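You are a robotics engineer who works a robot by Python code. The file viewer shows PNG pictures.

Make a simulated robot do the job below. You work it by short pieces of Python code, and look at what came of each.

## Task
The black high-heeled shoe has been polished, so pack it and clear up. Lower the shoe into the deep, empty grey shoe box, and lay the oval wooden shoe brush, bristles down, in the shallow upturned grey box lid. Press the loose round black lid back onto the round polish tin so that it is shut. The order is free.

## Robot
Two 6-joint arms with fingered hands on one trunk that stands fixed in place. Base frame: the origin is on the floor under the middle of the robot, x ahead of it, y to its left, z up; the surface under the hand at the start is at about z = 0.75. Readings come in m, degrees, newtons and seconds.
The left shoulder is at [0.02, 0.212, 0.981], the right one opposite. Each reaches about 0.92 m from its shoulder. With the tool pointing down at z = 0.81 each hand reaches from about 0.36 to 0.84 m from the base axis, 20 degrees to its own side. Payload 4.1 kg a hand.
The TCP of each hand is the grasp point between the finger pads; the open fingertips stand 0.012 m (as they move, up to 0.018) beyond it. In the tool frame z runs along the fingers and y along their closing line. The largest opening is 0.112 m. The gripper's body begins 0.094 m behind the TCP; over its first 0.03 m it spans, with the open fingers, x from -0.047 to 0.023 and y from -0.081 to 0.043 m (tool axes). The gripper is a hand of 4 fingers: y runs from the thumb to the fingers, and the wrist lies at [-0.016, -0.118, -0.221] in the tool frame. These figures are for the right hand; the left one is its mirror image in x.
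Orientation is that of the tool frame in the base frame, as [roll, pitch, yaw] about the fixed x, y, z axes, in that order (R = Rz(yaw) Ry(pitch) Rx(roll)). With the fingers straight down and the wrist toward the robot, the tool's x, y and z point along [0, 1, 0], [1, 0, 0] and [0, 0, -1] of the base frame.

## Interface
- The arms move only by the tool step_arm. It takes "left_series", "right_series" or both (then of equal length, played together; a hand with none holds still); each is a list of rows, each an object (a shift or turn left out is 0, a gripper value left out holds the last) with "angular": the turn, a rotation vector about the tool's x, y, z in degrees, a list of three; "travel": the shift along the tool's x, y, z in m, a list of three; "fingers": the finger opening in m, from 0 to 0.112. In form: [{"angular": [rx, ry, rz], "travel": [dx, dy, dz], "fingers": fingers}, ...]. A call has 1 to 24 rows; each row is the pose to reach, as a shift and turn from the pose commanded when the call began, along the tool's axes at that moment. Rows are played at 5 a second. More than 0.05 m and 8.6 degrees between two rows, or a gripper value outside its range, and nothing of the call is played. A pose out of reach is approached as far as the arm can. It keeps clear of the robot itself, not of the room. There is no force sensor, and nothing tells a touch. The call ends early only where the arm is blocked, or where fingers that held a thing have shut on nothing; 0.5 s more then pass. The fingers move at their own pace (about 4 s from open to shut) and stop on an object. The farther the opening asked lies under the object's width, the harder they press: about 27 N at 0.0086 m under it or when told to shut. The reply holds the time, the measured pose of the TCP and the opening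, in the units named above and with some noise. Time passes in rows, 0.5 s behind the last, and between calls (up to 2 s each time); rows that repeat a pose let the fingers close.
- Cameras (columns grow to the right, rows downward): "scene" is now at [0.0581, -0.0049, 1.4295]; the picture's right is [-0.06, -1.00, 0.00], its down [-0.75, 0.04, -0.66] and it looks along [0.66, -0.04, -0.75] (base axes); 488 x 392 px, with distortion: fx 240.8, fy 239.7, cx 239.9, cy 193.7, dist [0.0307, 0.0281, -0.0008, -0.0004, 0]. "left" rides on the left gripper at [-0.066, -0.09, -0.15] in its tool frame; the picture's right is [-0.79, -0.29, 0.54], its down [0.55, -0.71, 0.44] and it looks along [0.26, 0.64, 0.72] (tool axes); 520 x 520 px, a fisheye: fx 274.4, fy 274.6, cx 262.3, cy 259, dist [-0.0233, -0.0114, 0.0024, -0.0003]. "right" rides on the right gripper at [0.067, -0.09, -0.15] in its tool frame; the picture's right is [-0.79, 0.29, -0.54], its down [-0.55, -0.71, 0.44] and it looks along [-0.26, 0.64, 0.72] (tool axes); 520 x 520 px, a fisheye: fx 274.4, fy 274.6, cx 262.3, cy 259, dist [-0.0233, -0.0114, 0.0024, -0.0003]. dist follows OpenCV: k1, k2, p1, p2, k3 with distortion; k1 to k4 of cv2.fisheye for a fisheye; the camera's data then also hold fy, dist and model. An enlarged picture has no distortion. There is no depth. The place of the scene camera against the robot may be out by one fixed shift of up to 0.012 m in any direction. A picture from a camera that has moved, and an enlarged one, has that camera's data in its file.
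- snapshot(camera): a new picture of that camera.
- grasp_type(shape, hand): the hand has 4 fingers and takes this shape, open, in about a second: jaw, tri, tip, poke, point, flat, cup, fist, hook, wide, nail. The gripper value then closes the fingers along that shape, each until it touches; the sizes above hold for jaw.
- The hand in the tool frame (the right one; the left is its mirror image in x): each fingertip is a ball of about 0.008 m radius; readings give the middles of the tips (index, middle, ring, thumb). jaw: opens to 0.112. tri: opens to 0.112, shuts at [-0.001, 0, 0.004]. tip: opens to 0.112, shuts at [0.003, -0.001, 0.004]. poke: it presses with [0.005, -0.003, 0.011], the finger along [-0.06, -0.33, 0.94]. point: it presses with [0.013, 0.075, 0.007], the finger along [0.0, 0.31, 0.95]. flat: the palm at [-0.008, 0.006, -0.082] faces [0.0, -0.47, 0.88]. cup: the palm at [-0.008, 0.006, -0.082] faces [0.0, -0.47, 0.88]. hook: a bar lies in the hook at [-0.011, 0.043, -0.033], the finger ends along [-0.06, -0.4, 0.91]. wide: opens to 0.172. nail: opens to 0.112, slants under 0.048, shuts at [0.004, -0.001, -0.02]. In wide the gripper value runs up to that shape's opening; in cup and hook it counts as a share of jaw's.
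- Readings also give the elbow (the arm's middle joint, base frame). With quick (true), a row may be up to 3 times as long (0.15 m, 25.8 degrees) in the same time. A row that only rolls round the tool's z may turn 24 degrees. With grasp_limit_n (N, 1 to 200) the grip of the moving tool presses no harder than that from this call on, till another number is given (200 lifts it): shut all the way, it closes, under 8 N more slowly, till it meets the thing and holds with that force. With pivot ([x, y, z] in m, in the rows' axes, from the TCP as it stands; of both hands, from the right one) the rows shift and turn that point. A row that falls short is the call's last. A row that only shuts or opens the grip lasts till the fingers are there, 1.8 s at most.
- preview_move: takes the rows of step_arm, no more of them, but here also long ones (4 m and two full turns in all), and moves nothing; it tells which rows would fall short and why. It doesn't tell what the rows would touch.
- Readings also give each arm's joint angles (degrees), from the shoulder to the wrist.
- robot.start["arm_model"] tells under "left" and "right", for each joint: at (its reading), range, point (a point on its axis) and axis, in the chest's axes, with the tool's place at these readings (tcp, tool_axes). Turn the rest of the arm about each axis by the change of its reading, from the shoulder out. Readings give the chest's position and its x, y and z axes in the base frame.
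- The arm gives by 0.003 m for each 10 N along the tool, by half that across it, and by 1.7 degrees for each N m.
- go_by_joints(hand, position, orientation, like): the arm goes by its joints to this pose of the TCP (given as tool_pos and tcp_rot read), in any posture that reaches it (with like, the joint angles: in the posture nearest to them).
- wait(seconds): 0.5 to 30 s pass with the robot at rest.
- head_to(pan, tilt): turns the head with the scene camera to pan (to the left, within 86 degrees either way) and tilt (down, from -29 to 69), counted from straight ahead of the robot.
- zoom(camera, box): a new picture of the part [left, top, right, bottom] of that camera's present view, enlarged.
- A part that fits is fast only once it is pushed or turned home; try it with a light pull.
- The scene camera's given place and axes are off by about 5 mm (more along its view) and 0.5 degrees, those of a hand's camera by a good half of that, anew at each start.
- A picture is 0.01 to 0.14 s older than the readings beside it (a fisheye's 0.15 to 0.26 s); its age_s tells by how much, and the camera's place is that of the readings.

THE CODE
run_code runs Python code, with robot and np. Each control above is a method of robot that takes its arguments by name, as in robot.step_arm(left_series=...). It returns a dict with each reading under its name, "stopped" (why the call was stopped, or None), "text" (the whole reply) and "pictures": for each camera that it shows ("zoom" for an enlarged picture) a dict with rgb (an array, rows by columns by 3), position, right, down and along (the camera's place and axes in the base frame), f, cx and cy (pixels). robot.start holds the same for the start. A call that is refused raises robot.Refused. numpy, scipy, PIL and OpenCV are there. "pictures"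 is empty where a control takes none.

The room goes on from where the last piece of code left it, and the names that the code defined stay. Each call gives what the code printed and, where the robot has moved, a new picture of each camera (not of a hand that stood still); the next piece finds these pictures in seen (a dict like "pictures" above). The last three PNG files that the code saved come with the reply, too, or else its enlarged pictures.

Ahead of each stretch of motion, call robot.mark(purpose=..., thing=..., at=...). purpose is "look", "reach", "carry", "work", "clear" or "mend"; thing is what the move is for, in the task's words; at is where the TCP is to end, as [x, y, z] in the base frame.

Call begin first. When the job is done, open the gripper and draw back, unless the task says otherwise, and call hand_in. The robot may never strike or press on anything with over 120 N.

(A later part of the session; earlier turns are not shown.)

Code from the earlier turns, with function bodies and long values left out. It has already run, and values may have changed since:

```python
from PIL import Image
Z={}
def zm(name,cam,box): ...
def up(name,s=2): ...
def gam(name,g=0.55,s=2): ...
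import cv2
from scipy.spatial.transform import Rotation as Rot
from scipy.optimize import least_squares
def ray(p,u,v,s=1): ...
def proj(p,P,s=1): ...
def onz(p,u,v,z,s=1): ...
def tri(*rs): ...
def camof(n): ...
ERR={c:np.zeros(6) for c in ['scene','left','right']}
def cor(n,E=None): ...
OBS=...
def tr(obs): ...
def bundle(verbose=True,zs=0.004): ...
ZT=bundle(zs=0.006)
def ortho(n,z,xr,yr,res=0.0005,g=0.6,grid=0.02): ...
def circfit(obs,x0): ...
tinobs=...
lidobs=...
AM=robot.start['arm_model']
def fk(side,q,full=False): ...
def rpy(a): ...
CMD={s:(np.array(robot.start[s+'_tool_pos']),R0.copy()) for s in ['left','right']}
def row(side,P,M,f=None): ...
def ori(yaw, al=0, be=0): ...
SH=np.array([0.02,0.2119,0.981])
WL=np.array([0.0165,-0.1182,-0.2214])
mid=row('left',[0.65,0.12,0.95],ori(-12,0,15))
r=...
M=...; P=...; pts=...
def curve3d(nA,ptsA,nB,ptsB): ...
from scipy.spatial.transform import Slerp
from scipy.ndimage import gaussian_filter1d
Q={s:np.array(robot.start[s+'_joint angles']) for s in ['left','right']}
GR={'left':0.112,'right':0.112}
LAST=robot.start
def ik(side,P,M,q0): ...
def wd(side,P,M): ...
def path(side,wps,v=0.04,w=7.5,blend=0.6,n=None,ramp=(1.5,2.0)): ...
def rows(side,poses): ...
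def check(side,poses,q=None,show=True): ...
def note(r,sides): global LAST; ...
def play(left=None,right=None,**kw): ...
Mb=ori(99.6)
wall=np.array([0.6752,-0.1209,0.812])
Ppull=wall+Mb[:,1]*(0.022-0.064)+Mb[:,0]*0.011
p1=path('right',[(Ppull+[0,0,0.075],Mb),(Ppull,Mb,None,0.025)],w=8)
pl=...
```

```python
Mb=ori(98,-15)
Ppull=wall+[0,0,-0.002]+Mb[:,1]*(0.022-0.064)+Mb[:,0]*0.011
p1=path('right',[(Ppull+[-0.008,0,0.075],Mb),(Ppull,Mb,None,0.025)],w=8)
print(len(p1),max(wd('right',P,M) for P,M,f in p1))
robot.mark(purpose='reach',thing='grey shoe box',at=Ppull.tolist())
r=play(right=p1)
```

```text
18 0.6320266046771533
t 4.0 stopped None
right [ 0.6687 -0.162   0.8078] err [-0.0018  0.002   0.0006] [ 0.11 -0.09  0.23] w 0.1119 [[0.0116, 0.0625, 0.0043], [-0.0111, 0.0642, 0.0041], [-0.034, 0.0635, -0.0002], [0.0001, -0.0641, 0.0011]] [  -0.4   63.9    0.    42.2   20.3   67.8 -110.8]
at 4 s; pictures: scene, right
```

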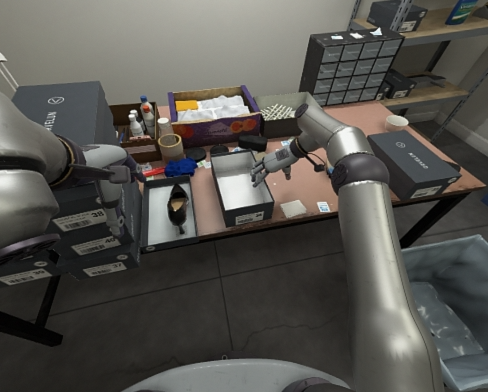

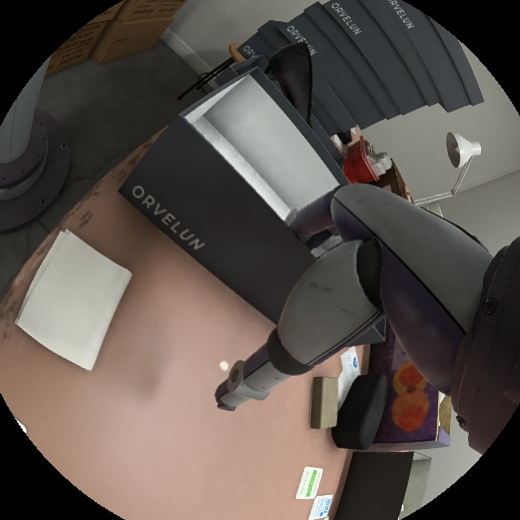

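```python
print(fk('right',Q['right'])[0],CMD['right'][0])
zm('s_h1','scene',[235,100,345,210]);gam('s_h1',0.7)
zm('r_a1','right',[100,30,330,260]);gam('r_a1',0.6)
zm('r_a2','right',[200,340,370,510]);gam('r_a2',0.7)
```

```text
[ 0.6688 -0.1633  0.8074] [ 0.6705 -0.164   0.8072]
at 4 s; pictures: s_h1.png, r_a1.png, r_a2.png
```

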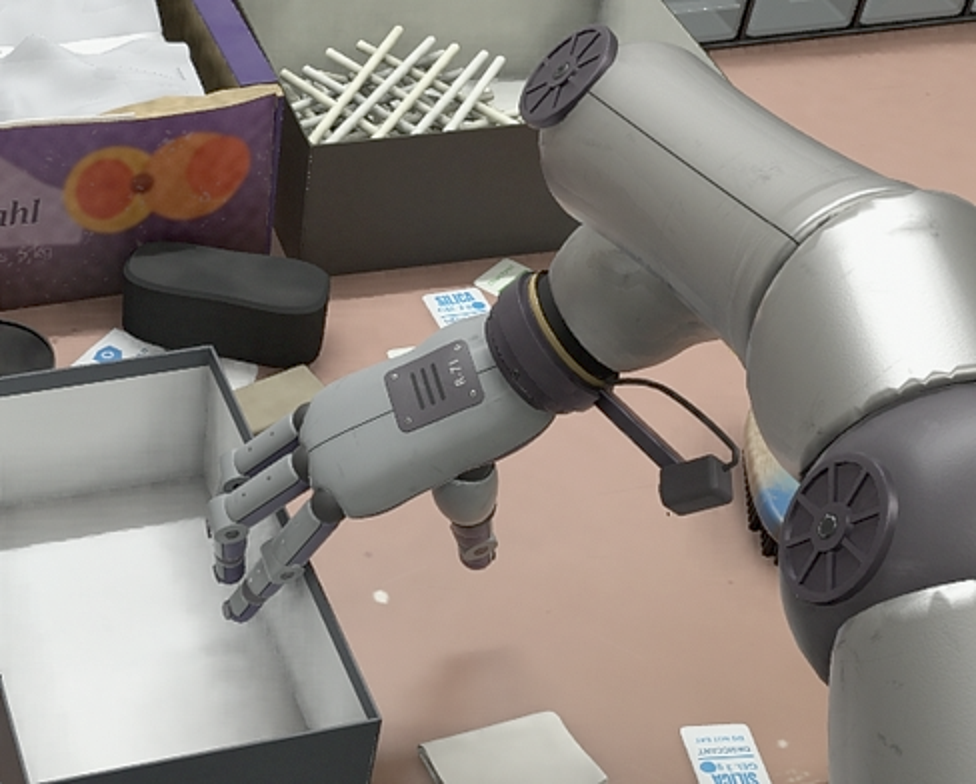

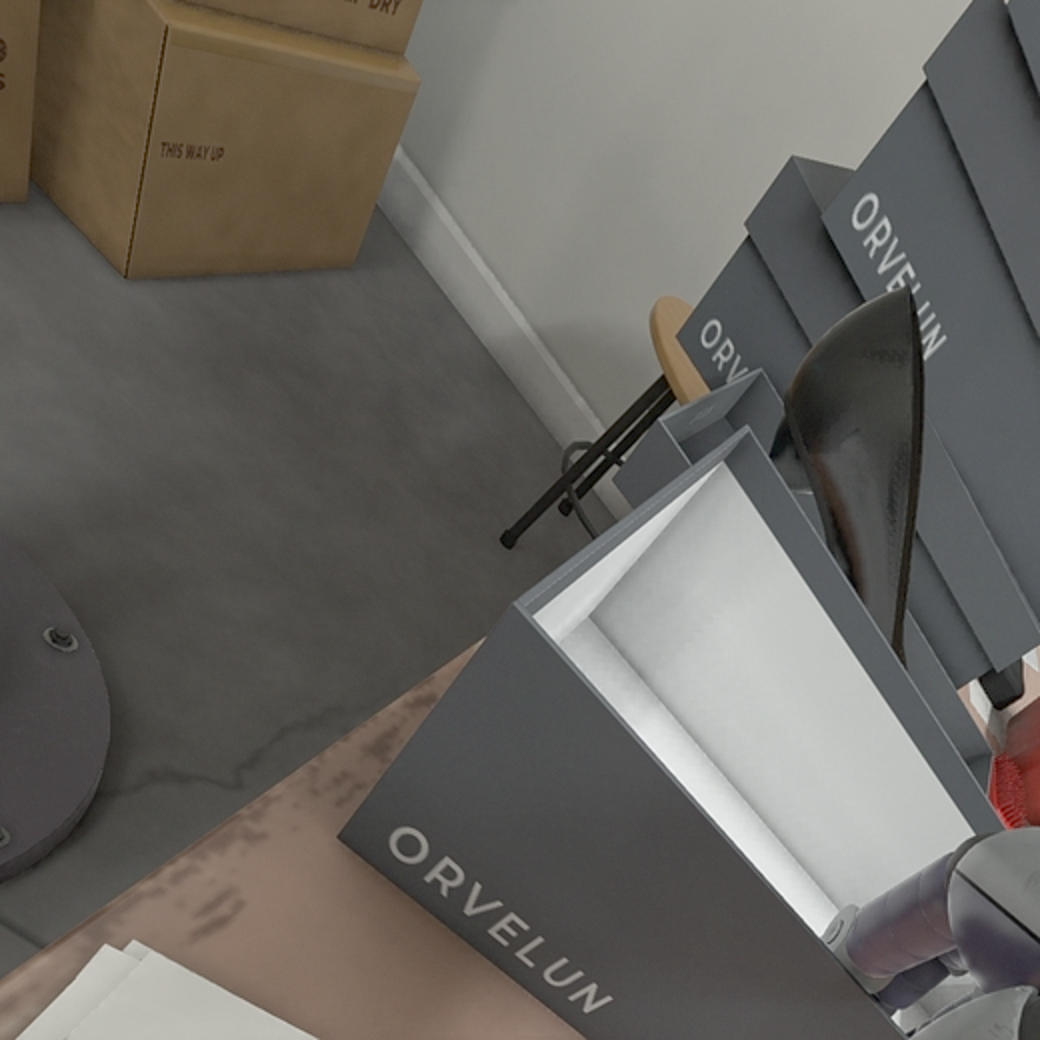

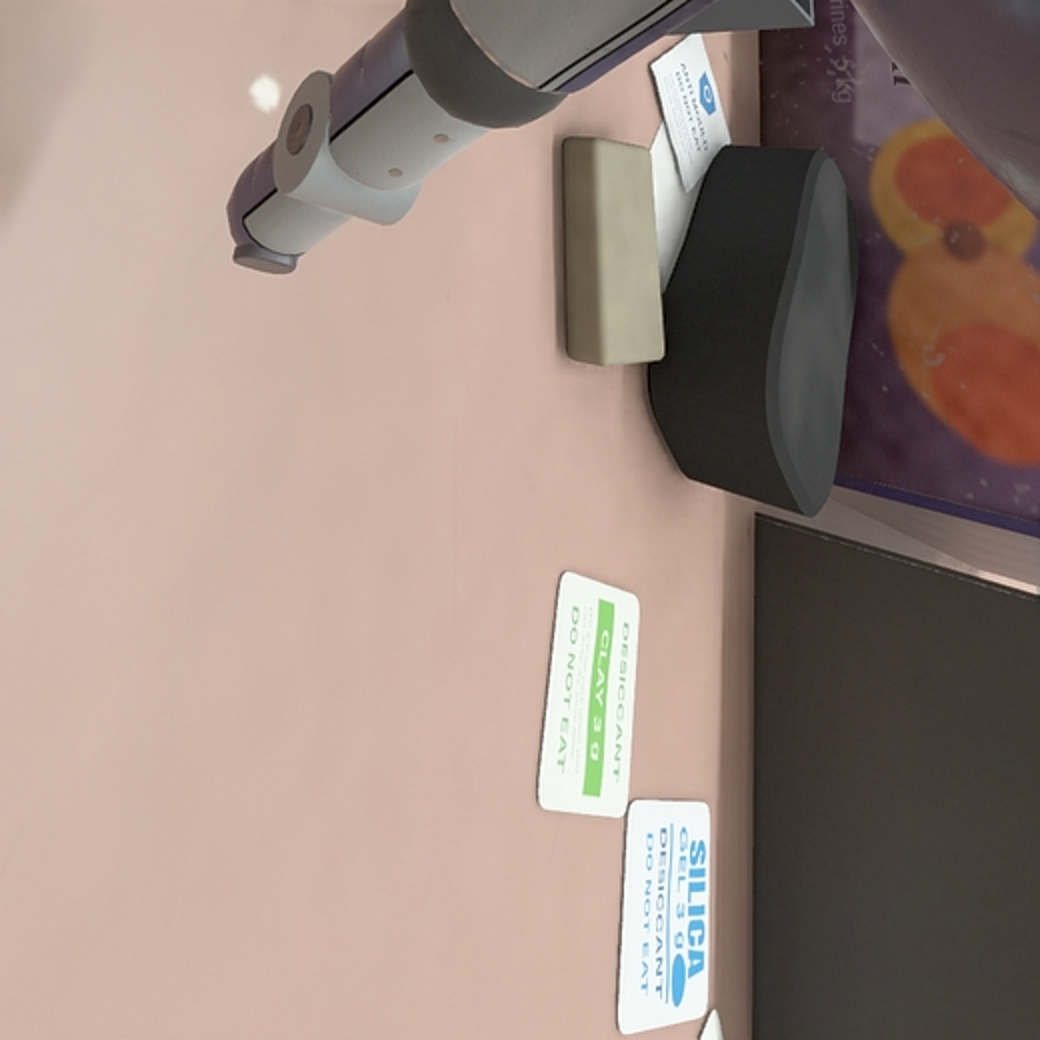

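```python
for k,o in {'boxNR':('r_a1',514,604),'boxNL':('r_a1',747,425),'T_boxNR':('r_a1',338,837),'lidNR':('r_a1',661,419),'T_dot':('r_a2',264,93),'des':('r_a2',539,808),'boxFR':('r_a2',815,27)}.items(): OBS[k].append(o)
OBS['lidNL']=[('r_a1',761,369),('l_lid',490,884),('s_shoe',220,680)]
ZT=bundle(zs=0.006)
toe=tr([('s_shoe2',462,67),('l_shoe',175,235),('r_shoe',697,432)]);print(toe)
top=tr([('s_shoe2',432,399),('l_shoe',545,620),('r_a1',909,288)]);print(top)
u=(toe[0]-top[0])*[1,1,0];u/=np.linalg.norm(u);nrm=np.array([-u[1],u[0],0]);print(np.degrees(np.arctan2(u[1],u[0])))
def onplane(n,a,b,P0,N):
    o,d=ray(cor(n),a,b,2);return o+d*((P0-o)@N)/(d@N)
for lab,pts,off in [('rim',[(921,400),(915,500),(903,600),(897,650)],-0.026),('sole',[(800,440),(820,510),(845,575)],-0.025),('back',[(870,302),(820,340),(786,400)],0)]:
    for a,b in pts: print(lab,onplane('r_a1',a,b,top[0]+nrm*off,nrm))
print('tin',circfit(tinobs,[0.87,0.02,0.77,0.037]));print('lid ring',circfit(lidobs,[0.86,0.12,0.76,0.035]))
```

```text
scene [0.0066 0.0024 0.0007] [ 0.2725  0.2005 -0.4369]
left [-0.0008  0.0003  0.0002] [-0.137   0.0632  0.2649]
right [ 0.0007  0.0034 -0.0015] [ 0.0772 -0.5632  0.2669]
table 0.7458512773988468 cost 66.96466546394014
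boxFL [0.7793 0.062  0.84  ] [0.0001, 0.0001, 0.0001]
boxFR [ 0.8056 -0.0966  0.84  ] [0.0001, 0.0003, 0.0004, 0.0002]
boxNL [0.5085 0.0161 0.8398] [0.001, 0.001, 0.0005, 0.0024]
boxNR [ 0.5368 -0.1424  0.8376] [0.0004, 0.0003, 0.0006, 0.0002]
T_boxNL [0.5088 0.0164 0.7462] [0.0002, 0.0004, 0.0005]
T_boxNR [ 0.537  -0.1428  0.7412] [0.0008, 0.0001, 0.0007, 0.0011]
T_dot [ 0.7017 -0.1862  0.7466] [0.0005, 0.0006, 0.0004]
sach [0.8075 0.1148 0.7473] [0.0001, 0.0002, 0.0001]
B [0.9516 0.0884 0.8081] [0.0004, 0.0004, 0.0001]
lidFR [0.7328 0.142  0.7804] [0.0, 0.0, 0.0001]
lidNR [0.4567 0.0934 0.781 ] [0.0008, 0.0004, 0.0016, 0.0022]
T_spot2 [ 0.8563 -0.3574  0.7455] [0.0008, 0.0001, 0.0007]
T_spot3 [ 0.7052 -0.3832  0.7447] [0.0001, 0.0001]
des [ 0.8767 -0.2724  0.7472] [0.0003, 0.0009, 0.0002, 0.0004]
lidNL [0.4283 0.2604 0.779 ] [0.0008, 0.0007, 0.0002]
(array([0.7065, 0.1928, 0.7602]), [0.001, 0.0008, 0.0002])
(array([0.4836, 0.1505, 0.8782]), [0.0008, 0.0014, 0.0008])
10.745313920176752
rim [0.5208 0.1311 0.8677]
rim [0.5481 0.1363 0.8469]
rim [0.5788 0.1421 0.8197]
rim [0.5965 0.1455 0.8041]
sole [0.4976 0.1277 0.8182]
sole [0.5235 0.1326 0.8091]
sole [0.5522 0.1381 0.8024]
back [0.477  0.1493 0.8638]
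back [0.4721 0.1483 0.84  ]
back [0.4772 0.1493 0.8151]
tin (array([0.8834, 0.0293, 0.7714, 0.041 ]), np.float64(0.0012010739904895068))
lid ring (array([0.8817, 0.1301, 0.7639, 0.0376]), np.float64(0.002659600079143898))
at 4 s; pictures: none, as the robot has not moved
```

```python
zm('s_box1','scene',[190,140,300,232])
print({k:Z['s_box1'][k] for k in ['position','right','along','f','cx','cy']},{k:Z['s_box'][k] for k in ['position','right','along','f','cx','cy']})
g=lambda n: cv2.cvtColor(Z[n]['rgb'],cv2.COLOR_RGB2GRAY)
def diffim(a,b,name='d.png'):
    Image.fromarray((255*(np.dstack([g(a),g(b),g(b)])/255.)**0.7).astype(np.uint8)).resize((Z[a]['rgb'].shape[1]*2,Z[a]['rgb'].shape[0]*2),Image.BICUBIC).save(name)
diffim('s_box','s_box1')
for n,P,M in [('r_a1',np.array(LAST['right_tool_pos']),rpy(LAST['right_tcp_rot'])),('r_box',np.array(robot.start['right_tool_pos']),rpy(robot.start['right_tcp_rot'])),('r_a1',*fk('right',Q['right'])),('r_box',*fk('right',AM['right']['at']))]:
    p=Z[n];print(n,M.T@(p['position']-P),M.T@p['right'],M.T@p['along'])
print(Z['r_a1']['position'],Z['r_a2']['position'],seen['right']['position'],LAST['pictures'].keys())
```

```text
{'position': array([ 0.0581, -0.0048,  1.4295]), 'right': array([-0.0554, -0.9985,  0.    ]), 'along': array([ 0.6567, -0.0365, -0.7533]), 'f': 1022.6, 'cx': 222.3, 'cy': 228.3} {'position': array([ 0.0581, -0.0049,  1.4295]), 'right': array([-0.0555, -0.9985,  0.    ]), 'along': array([ 0.6567, -0.0365, -0.7533]), 'f': 1022.6, 'cx': 222.3, 'cy': 228.3}
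r_a1 [ 0.0676 -0.0909 -0.1497] [-0.7937  0.2863 -0.5367] [-0.2578  0.6407  0.7231]
r_box [ 0.0651 -0.091  -0.1486] [-0.7924  0.2872 -0.5383] [-0.2565  0.6438  0.7209]
r_a1 [ 0.0676 -0.09   -0.1498] [-0.7926  0.2859 -0.5385] [-0.2581  0.6429  0.7211]
r_box [ 0.0658 -0.091  -0.1481] [-0.7924  0.2865 -0.5386] [-0.2575  0.6434  0.7209]
[ 0.5785 -0.2671  0.9346] [ 0.5785 -0.2671  0.9346] [ 0.5785 -0.2671  0.9346] dict_keys([])
at 4 s; pictures: s_box1.png, d.png
```

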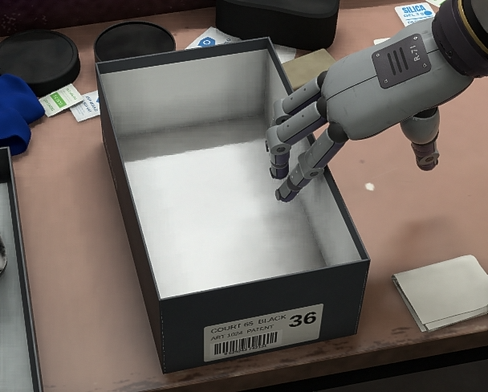

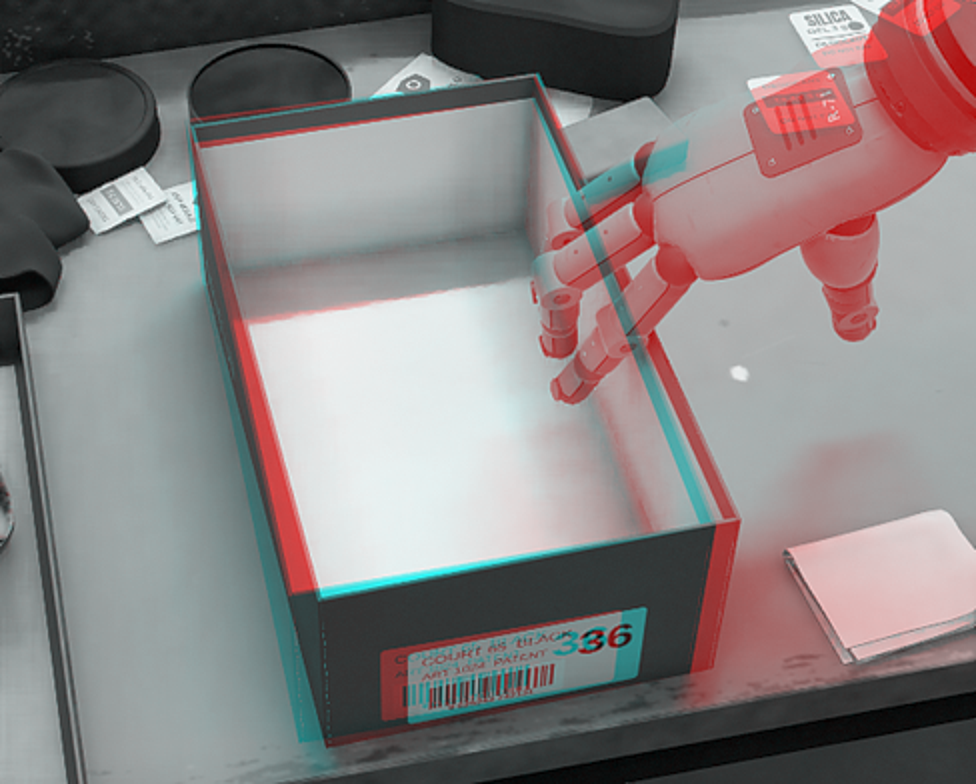

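```python
for k in ['boxNR','boxNL','T_boxNR','boxFR']: OBS[k].pop()
BOX0=np.array([0.6618,-0.0414])
P0,M0=CMD['right']; c=np.array([-0.011,0.038,-0.031])
M1=ori(88,-15); C0=P0+M0@c
along=np.array([0.986,0.167,0]); lat=np.array([0.167,-0.986,0])
Pa=C0+along*0.010-lat*0.002-ori(90,-15)@c
Pb=C0+along*0.012+lat*0.034-M1@c
robot.mark(purpose='work',thing='grey shoe box',at=Pb.tolist())
r=play(right=path('right',[(Pa,ori(90,-15)),(Pb,M1)],v=0.012,blend=0.3))
zm('s_box2','scene',[190,140,300,232]);gam('s_box2',0.7)
```

```text
t 5.5 stopped None
right [ 0.6806 -0.197   0.8084] err [-0.0008 -0.0016  0.0012] [-0.09  0.1   0.27] w 0.1101 [[0.0115, 0.0619, 0.0041], [-0.0111, 0.0642, 0.0041], [-0.034, 0.0635, -0.0002], [0.0001, -0.0641, 0.0011]] [   1.9   61.9    0.    44.7   19.9   62.  -105.2]
at 6 s; pictures: scene, right, s_box2.png
```

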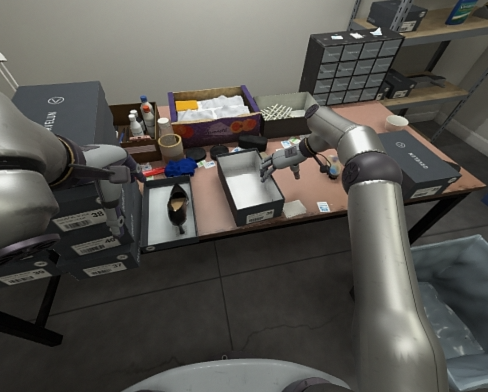

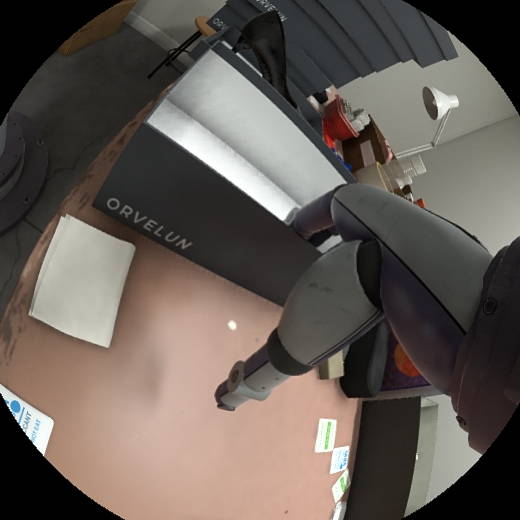

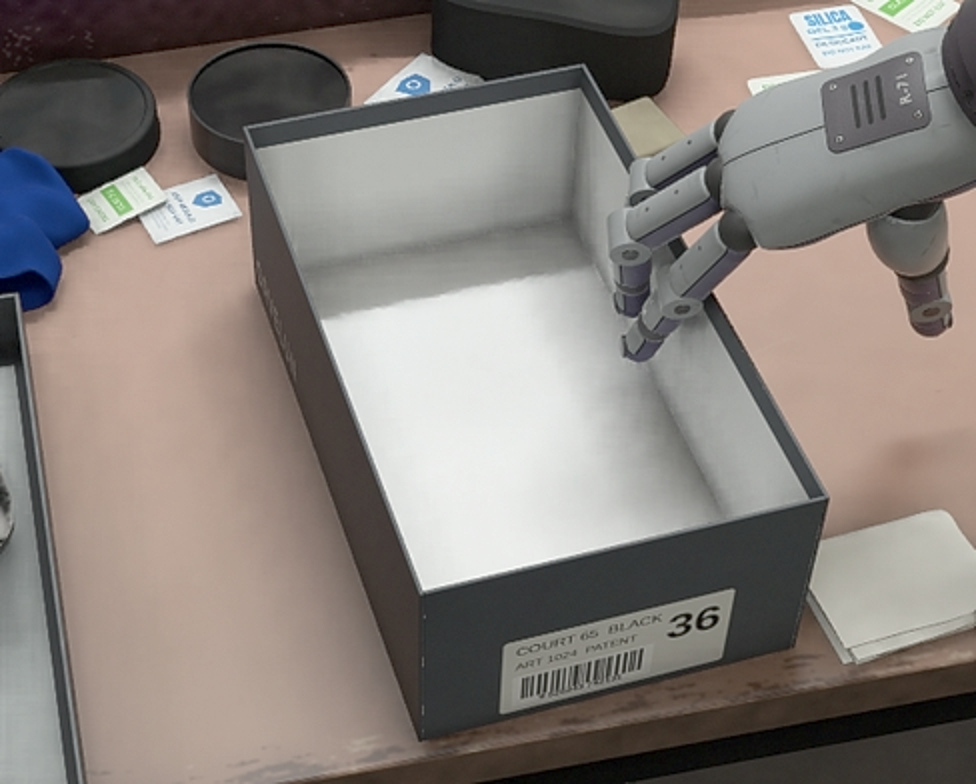

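```python
SHOT={}
def shot(n): return (camof(n),)+tuple(np.round(Z[n]['position'],4)) if camof(n)!='scene' else None
def cor(n,E=None,S=None):
    E=E or ERR; S=SHOT if S is None else S
    p=dict(Z[n]); e=E[camof(n)]+S.get(shot(n),0)
    M=np.stack([p['right'],p['down'],p['along']],1)
    U,_,Vt=np.linalg.svd(M);M=U@Vt
    p['position']=np.array(p['position'])+M@e[:3]
    M=M@Rot.from_rotvec(e[3:]).as_matrix()
    p['right'],p['down'],p['along']=M.T
    return p
PTS={}
def bundle(verbose=True,zs=0.006):
    names=list(OBS); cams=list(ERR)
    shots=sorted({shot(n) for k in names for n,_,_ in OBS[k]}-{None}); ns=len(shots)
    x0=np.concatenate([ERR[c] for c in cams]+[[ZT]]+[SHOT.get(s,np.zeros(6)) for s in shots]+[tr(OBS[k])[0] for k in names])
    sig={'scene':[.006,.006,.008]+[np.radians(.4)]*3,'left':[.002,.002,.003]+[np.radians(.25)]*3,'right':[.002,.002,.003]+[np.radians(.25)]*3}
    ss=np.array([.0007]*3+[np.radians(.1)]*3)
    def unp(x): return {c:x[6*i:6*i+6] for i,c in enumerate(cams)},x[18],{s:x[19+6*i:25+6*i] for i,s in enumerate(shots)},x[19+6*ns:].reshape(-1,3)
    loc={}
    for k in names:
        for n,u,v in OBS[k]:
            p=Z[n];d=ray(p,u,v,2)[1];loc[k,n]=np.linalg.solve(np.stack([p['right'],p['down'],p['along']],1),d)
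    def f(x):
        E,zt,S,P=unp(x)
        r=[E[c]/sig[c] for c in cams]+[[(zt-0.75)/zs]]+[S[s]/ss for s in shots]
        C={};W=[];D=[]
        for k,X in zip(names,P):
            for n,u,v in OBS[k]:
                if n not in C: p=cor(n,E,S);C[n]=(p['position'],np.stack([p['right'],p['down'],p['along']],1))
                W.append(X-C[n][0]);D.append(C[n][1]@loc[k,n])
            if k.startswith('T_'): r.append([(X[2]-zt)/0.0005])
        W=np.array(W);r.append(np.cross(W/np.linalg.norm(W,axis=1)[:,None],np.array(D)).ravel()/0.0007)
        return np.concatenate(r)
    s=least_squares(f,x0,loss='soft_l1',x_scale=0.01,max_nfev=60)
    E,zt,S,P=unp(s.x);ERR.update(E);SHOT.update(S);PTS.update(zip(names,P))
    for c in cams: print(c,ERR[c][:3],np.degrees(ERR[c][3:]))
    print('table',zt,'cost',s.cost)
    if verbose:
        for k in names: print(k,*tr(OBS[k]))
    return zt
ZT=bundle()
print('tin',circfit(tinobs,[0.87,0.02,0.77,0.037]));print('lid ring',circfit(lidobs,[0.86,0.12,0.76,0.035]))
def boxpose(n,pts):
    zb=np.mean([PTS[k][2] for k in ['boxFL','boxFR','boxNR','boxNL']])
    c=np.array([onz(cor(n),a,b,zb,2) for a,b in pts]); c0=np.mean([PTS[k] for k in ['boxFL','boxFR','boxNR','boxNL']],0)
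    d=c[0]+c[1]-c[2]-c[3]; print(c,'centre',c.mean(0),'shift',np.linalg.norm((c.mean(0)-c0)[:2]),'heading',np.degrees(np.arctan2(d[1],d[0])));return c
bc=boxpose('s_box2',[(244,127),(584,64),(829,499),(421,594)])
```

```text
scene [0.003  0.0018 0.0005] [ 0.3193  0.5258 -0.6364]
left [-0.0008  0.     -0.0008] [-0.054   0.1758  0.043 ]
right [-0.0017  0.0028 -0.0057] [ 0.0997 -0.0232  0.0262]
table 0.7489384872631915 cost 15.77978888088493
boxFL [0.7769 0.0605 0.8431] [0.0001, 0.0, 0.0001]
boxFR [ 0.803  -0.0973  0.8441] [0.0001, 0.0002, 0.0003]
boxNL [0.5079 0.0153 0.8432] [0.0001, 0.0001, 0.0002]
boxNR [ 0.5342 -0.1422  0.8435] [0.0003, 0.0002, 0.0004]
T_boxNL [0.5076 0.0147 0.75  ] [0.0001, 0.0005, 0.0006]
T_boxNR [ 0.5348 -0.1429  0.7479] [0.0003, 0.0003, 0.0003]
T_dot [ 0.701  -0.1877  0.7488] [0.0002, 0.0003, 0.0004]
sach [0.8062 0.1127 0.7495] [0.0, 0.0001, 0.0001]
B [0.9502 0.0868 0.8103] [0.0002, 0.0001, 0.0001]
lidFR [0.7312 0.1399 0.7827] [0.0001, 0.0001, 0.0]
lidNR [0.4553 0.0913 0.7839] [0.0003, 0.0003, 0.0009, 0.0005]
T_spot2 [ 0.8565 -0.3595  0.7488] [0.0004, 0.0002, 0.0004]
T_spot3 [ 0.7046 -0.3844  0.749 ] [0.0001, 0.0001]
des [ 0.8768 -0.2743  0.7502] [0.0003, 0.0008, 0.0003, 0.0004]
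lidNL [0.4262 0.2568 0.7828] [0.0002, 0.0002, 0.0004]
tin (array([0.882 , 0.0276, 0.774 , 0.041 ]), np.float64(0.0008504336741785162))
lid ring (array([0.8805, 0.1281, 0.7658, 0.0375]), np.float64(0.002376536786055629))
[[ 0.7706  0.0351  0.8434]
 [ 0.8101 -0.1203  0.8434]
 [ 0.545  -0.1867  0.8434]
 [ 0.5066 -0.0315  0.8434]] centre [ 0.6581 -0.0758  0.8434] shift 0.034994181020548194 heading 14.110111827056429
at 6 s; pictures: none, as the robot has not moved
```

```python
P,M=fk('right',Q['right']);P=(P+np.array(LAST['right_tool_pos']))/2
print(proj(cor('s_box2'),P+np.array(LAST['right_fingertips'])@M.T,2))
for lab,a,b,x in [('iPIP',683,307,0.022),('mPIP',628,252,-0.001),('iMCP',735,232,0.010),('mMCP',715,180,-0.011),('rMCP',722,128,-0.033),('itip',640,350,0.012),('tIP',932,311,0.011),('tMCP',910,250,0.0),('tbase',905,205,0.0)]:
    print(lab,M.T@(onplane('s_box2',a,b,P+M[:,0]*x,M[:,0])-P))
```

```text
[[641.6989 340.4597]
 [633.2487 295.4985]
 [632.7091 245.6565]
 [930.3417 312.1933]]
iPIP [ 0.022   0.0504 -0.0415]
mPIP [-0.001   0.0722 -0.0472]
iMCP [ 0.01    0.0335 -0.0789]
mMCP [-0.011   0.0405 -0.0844]
rMCP [-0.033   0.0366 -0.0887]
itip [0.012  0.0619 0.0115]
tIP [ 0.011  -0.0589 -0.0183]
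tMCP [-0.     -0.044  -0.0491]
tbase [ 0.     -0.0346 -0.0824]
at 6 s; pictures: none, as the robot has not moved
```

```python
a_=(bc[1]-bc[2]);a_/=np.linalg.norm(a_); n_=np.array([-a_[1],a_[0],0]); wm=(bc[1]+bc[2])/2
ring=np.array([-0.034,0.0635,0]); M1=ori(72,-18)
B=wm+a_*0.10+n_*(0.002+0.008); B[2]=0.822
Pa=B+n_*0.005-M1@ring; Pb=B-n_*0.0145-M1@ring
print(CMD['right'][0],Pa,Pb,wd('right',Pb,M1))
robot.mark(purpose='work',thing='grey shoe box',at=Pb.tolist())
r=play(right=path('right',[(Pa,M1,None,0.022),(Pb,M1,None,0.009)],blend=0.3))
zm('s_box3','scene',[190,140,300,232]);gam('s_box3',0.7)
```

```text
[ 0.6814 -0.1954  0.8072] [ 0.7205 -0.1651  0.8115] [ 0.7253 -0.184   0.8115] 0.6240698870040214
t 7.2 stopped None
right [ 0.7253 -0.1839  0.8124] err [0.     0.0001 0.0009] [-0.15  0.15  0.24] w 0.11 [[0.0115, 0.0619, 0.0041], [-0.0111, 0.0642, 0.0041], [-0.034, 0.0635, -0.0002], [0.0001, -0.0641, 0.0011]] [ -1.1  62.2   0.   46.7  15.7  46.7 -90. ]
at 7 s; pictures: scene, right, s_box3.png
```

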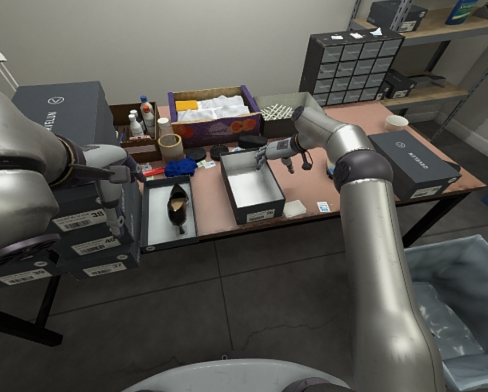

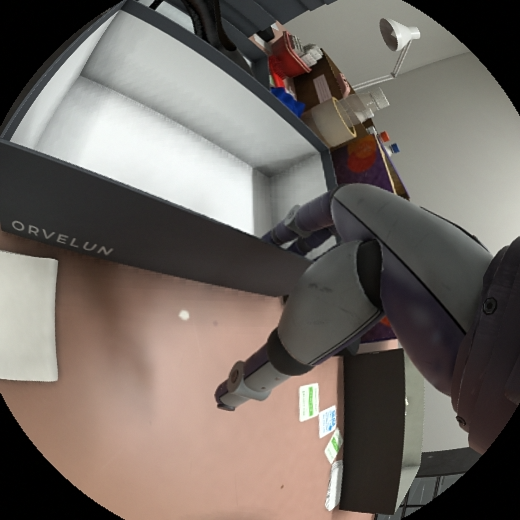

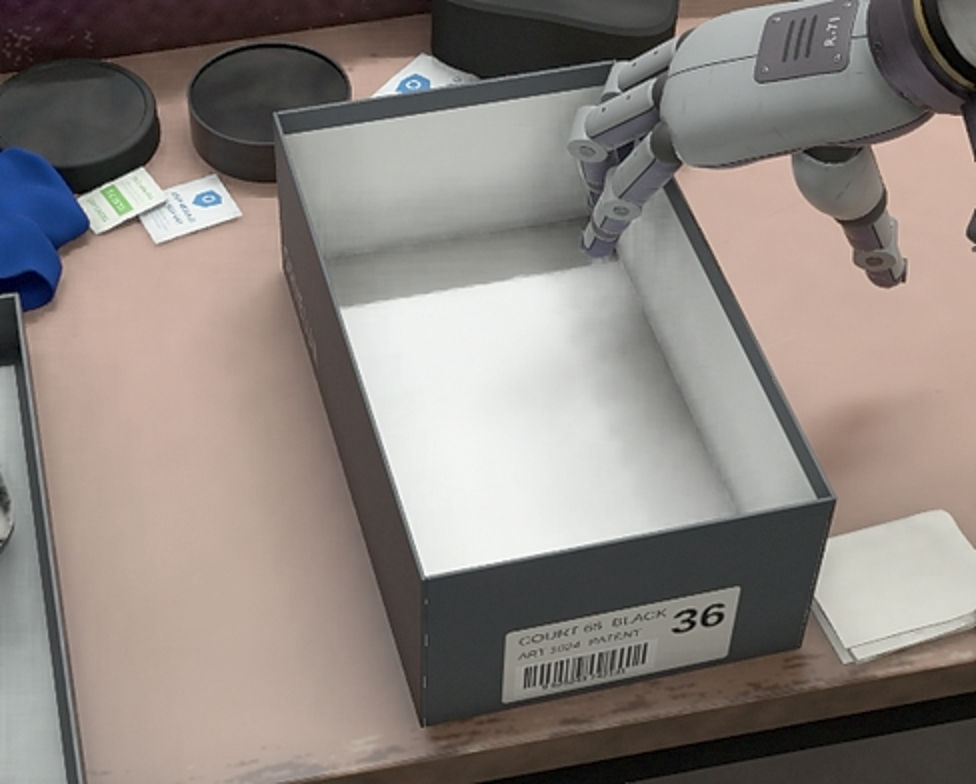

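```python
zb=0.8434
FL,NL,NR=[onz(cor('s_box3'),a,b,zb,2) for a,b in [(273,113),(424,579),(836,499)]]
bc=np.array([FL,FL+NR-NL,NR,NL]);c0=np.array([PTS[k] for k in ['boxFL','boxFR','boxNR','boxNL']])
print(bc,bc.mean(0),np.linalg.norm((bc-c0)[:,:2],axis=1),np.degrees(np.arctan2(*(FL-NL)[1::-1])))
toe=tr([('s_shoe2',462,67),('l_shoe',175,235),('r_shoe',697,432)]);print(toe)
top=tr([('s_shoe2',432,399),('l_shoe',545,620),('r_a1',909,288)]);print(top)
curve3d('r_shoe',[(200,611),(300,604),(400,598),(500,590)],'s_shoe2',[(450,400),(495,378),(535,330),(560,292),(580,255),(583,225),(560,192),(520,172),(490,168)])
curve3d('r_shoe',[(0,507),(100,503),(200,500),(300,497)],'s_shoe2',[(430,399),(390,387),(363,360),(358,320),(372,283),(385,255),(400,220),(430,188),(470,169)])
u=(toe[0]-top[0])*[1,1,0];u/=np.linalg.norm(u);nrm=np.array([-u[1],u[0],0]);print(np.degrees(np.arctan2(u[1],u[0])))
def side(n,O,u,sr,zr,res=0.0003,g=0.55):
    p=cor(n);ss=np.arange(sr[0],sr[1],res);zs=np.arange(zr[1],zr[0],-res);S,Zz=np.meshgrid(ss,zs)
    X=np.array([O[0],O[1],0])+S.ravel()[:,None]*u+Zz.ravel()[:,None]*np.array([0,0,1])
    uv=proj(p,X).astype(np.float32);im=cv2.remap(p['rgb'],uv[:,0].reshape(S.shape),uv[:,1].reshape(S.shape),cv2.INTER_CUBIC)
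    im=(255*(im/255.)**g).astype(np.uint8).copy();ov=im.copy()
    for s in np.arange(sr[0],sr[1],0.02):
        c=int(round((s-sr[0])/res));cv2.line(ov,(c,0),(c,im.shape[0]),(255,255,0),1);cv2.putText(im,'%.2f'%s,(c-12,10),0,0.35,(255,0,0),1)
    for z in np.arange(zr[0],zr[1],0.02):
        r=int(round((zr[1]-z)/res));cv2.line(ov,(0,r),(im.shape[1],r),(255,255,0),1);cv2.putText(im,'%.2f'%z,(0,r),0,0.35,(255,0,0),1)
    return cv2.addWeighted(im,0.7,ov,0.3,0)
Image.fromarray(np.vstack([side(n,top[0]-nrm*0.027,u,(-0.04,0.26),(0.74,0.90)) for n in ['r_shoe','r_a1']])).save('o1.png')
```

```text
[[ 0.7798  0.0223  0.8434]
 [ 0.8114 -0.1342  0.8434]
 [ 0.5449 -0.1894  0.8434]
 [ 0.5133 -0.0329  0.8434]] [ 0.6624 -0.0835  0.8434] [0.0383 0.0378 0.0482 0.0485] 11.699704267040413
(array([0.7053, 0.1905, 0.7619]), [0.001, 0.0008, 0.0003])
(array([0.4807, 0.1484, 0.8818]), [0.0013, 0.0009, 0.0007])
   (200, 611) (array([0.528 , 0.1289, 0.8616]), [0.0, 0.0]) [556. 298.]
   (300, 604) (array([0.5444, 0.1305, 0.8477]), [0.0, 0.0]) [565. 283.]
   (400, 598) (array([0.5641, 0.1337, 0.829 ]), [0.0, 0.0]) [571. 271.]
   (500, 590) (array([0.588 , 0.1367, 0.8085]), [0.0, 0.0]) [580. 252.]
   (0, 507) (array([0.5311, 0.1802, 0.8504]), [0.0, 0.0]) [358. 323.]
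   (100, 503) (array([0.5466, 0.1844, 0.8368]), [0.0, 0.0]) [362. 310.]
   (200, 500) (array([0.5643, 0.1887, 0.8211]), [0.0, 0.0]) [367. 296.]
   (300, 497) (array([0.5853, 0.1937, 0.8028]), [0.0, 0.0]) [373. 280.]
10.616574775095541
at 7 s; pictures: o1.png
```

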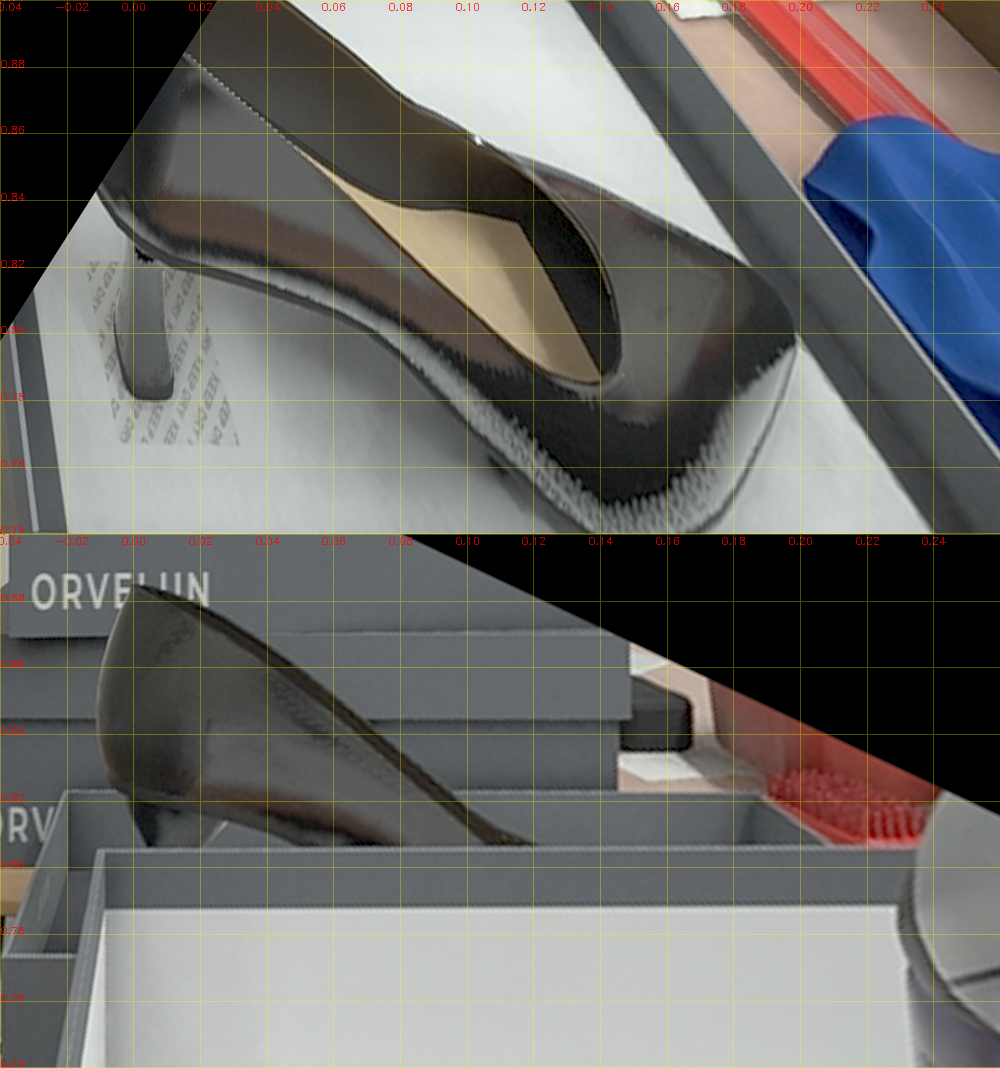

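```python
Ms=ori(100.8); Ps=np.array([0.5478,0.158,0.821])
P0,M0=CMD['right']
p=path('right',[(P0+[-0.012,0.012,0.075],M0),([0.60,0.03,0.935],ori(92,-6),0.108),(Ps+[0.002,-0.005,0.095],ori(100.8,-2),0.10),(Ps+[0,0,0.045],Ms,0.098,0.028),(Ps,Ms,0.094,0.02)])
print(len(p),max(wd('right',P,M) for P,M,f in p))
robot.mark(purpose='reach',thing='black high-heeled shoe',at=Ps.tolist())
r=play(right=p)
zm('s_g1','scene',[140,150,240,250]);gam('s_g1',0.6)
zm('r_g1','right',[110,180,350,440]);gam('r_g1',0.6)
```

```text
17 0.6312889146578073
t 11.0 stopped None
right [0.5475 0.1592 0.8225] err [-0.0003  0.0012  0.0015] [ 0.1   0.02 -0.1 ] w 0.0916 [[0.0106, 0.0543, 0.0051], [-0.0102, 0.0552, 0.0038], [-0.0327, 0.0554, 0.0003], [0.0001, -0.0556, 0.0037]] [-30.4  71.3   0.   45.6  20.   61.8 -78.6]
at 11 s; pictures: scene, right, s_g1.png, r_g1.png
```

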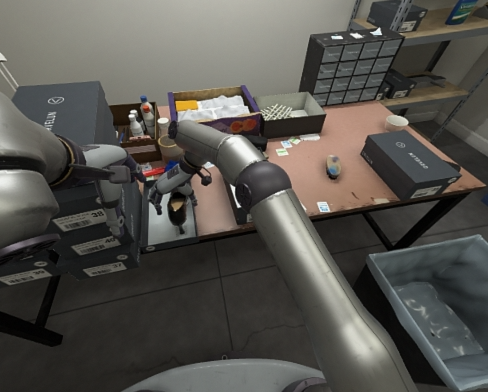

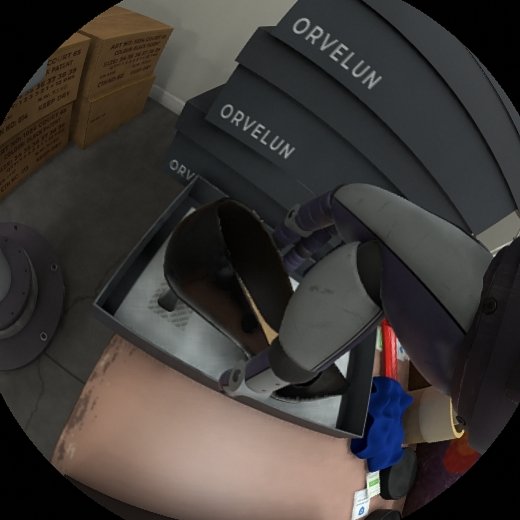

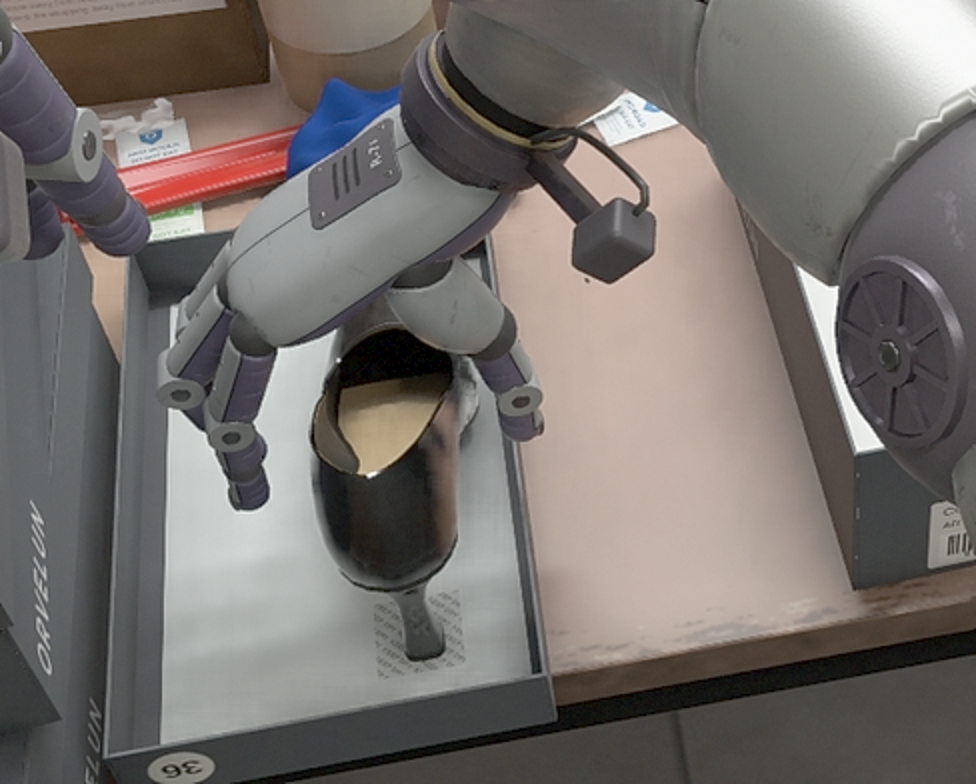

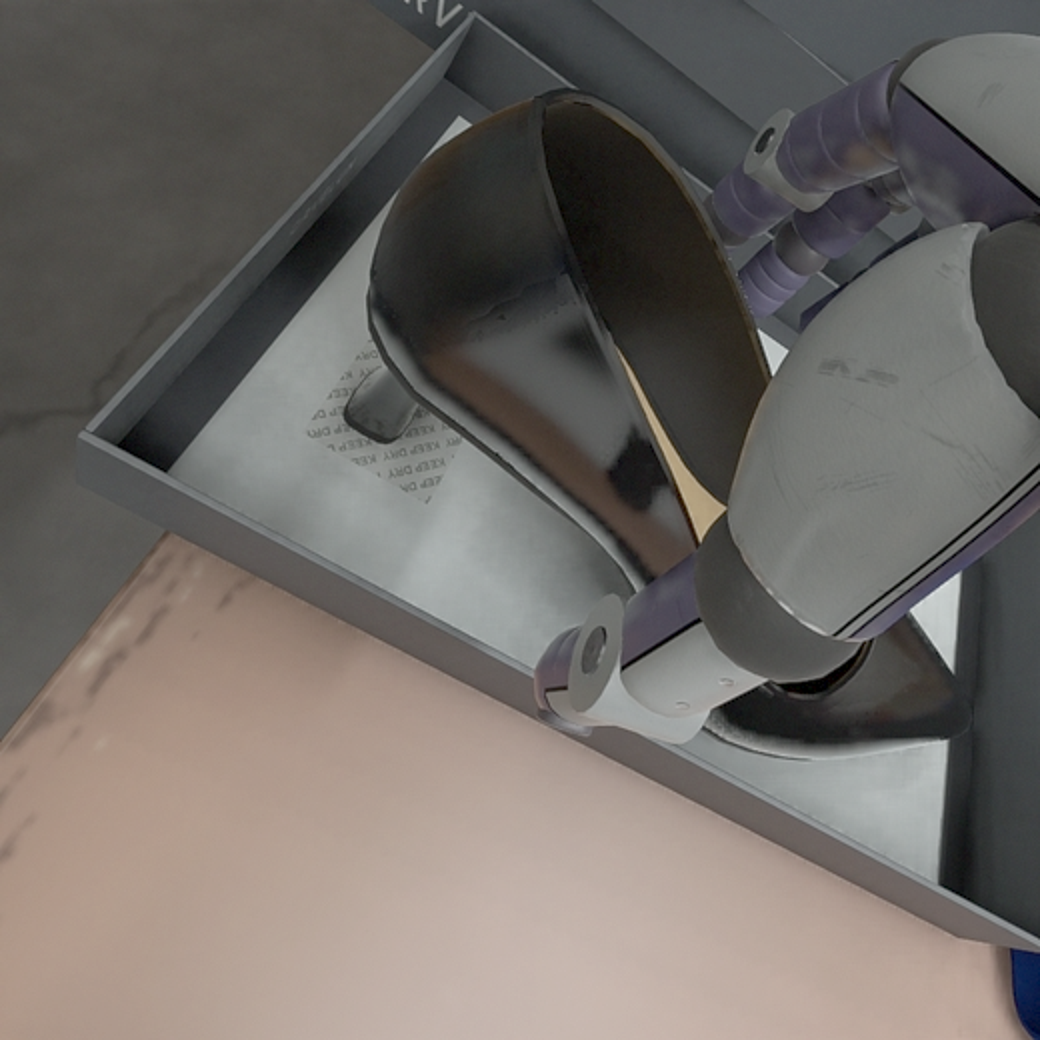

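```python
zm('r_g2','right',[335,365,470,520]);gam('r_g2',0.6)
OBS['lidNR'].append(('r_g1',81,433));OBS['lidNL'].append(('r_g1',474,13))
r=play(right=[(Ps,Ms,0.0)],grasp_limit_n=18)
zm('s_g2','scene',[140,150,240,250]);gam('s_g2',0.6)
zm('r_g3','right',[110,180,350,440]);gam('r_g3',0.6)
```

```text
t 13.5 stopped None
right [0.5474 0.1593 0.8227] err [-0.0004  0.0013  0.0017] [ 0.12 -0.08  0.1 ] w 0.0504 [[0.0092, 0.0298, 0.0037], [-0.0111, 0.0322, 0.0041], [-0.0315, 0.0287, -0.0004], [-0.0002, -0.0388, 0.003]] [-30.4  71.3   0.   45.8  19.9  61.7 -78.6]
at 13 s; pictures: scene, right, r_g2.png, s_g2.png, r_g3.png
```

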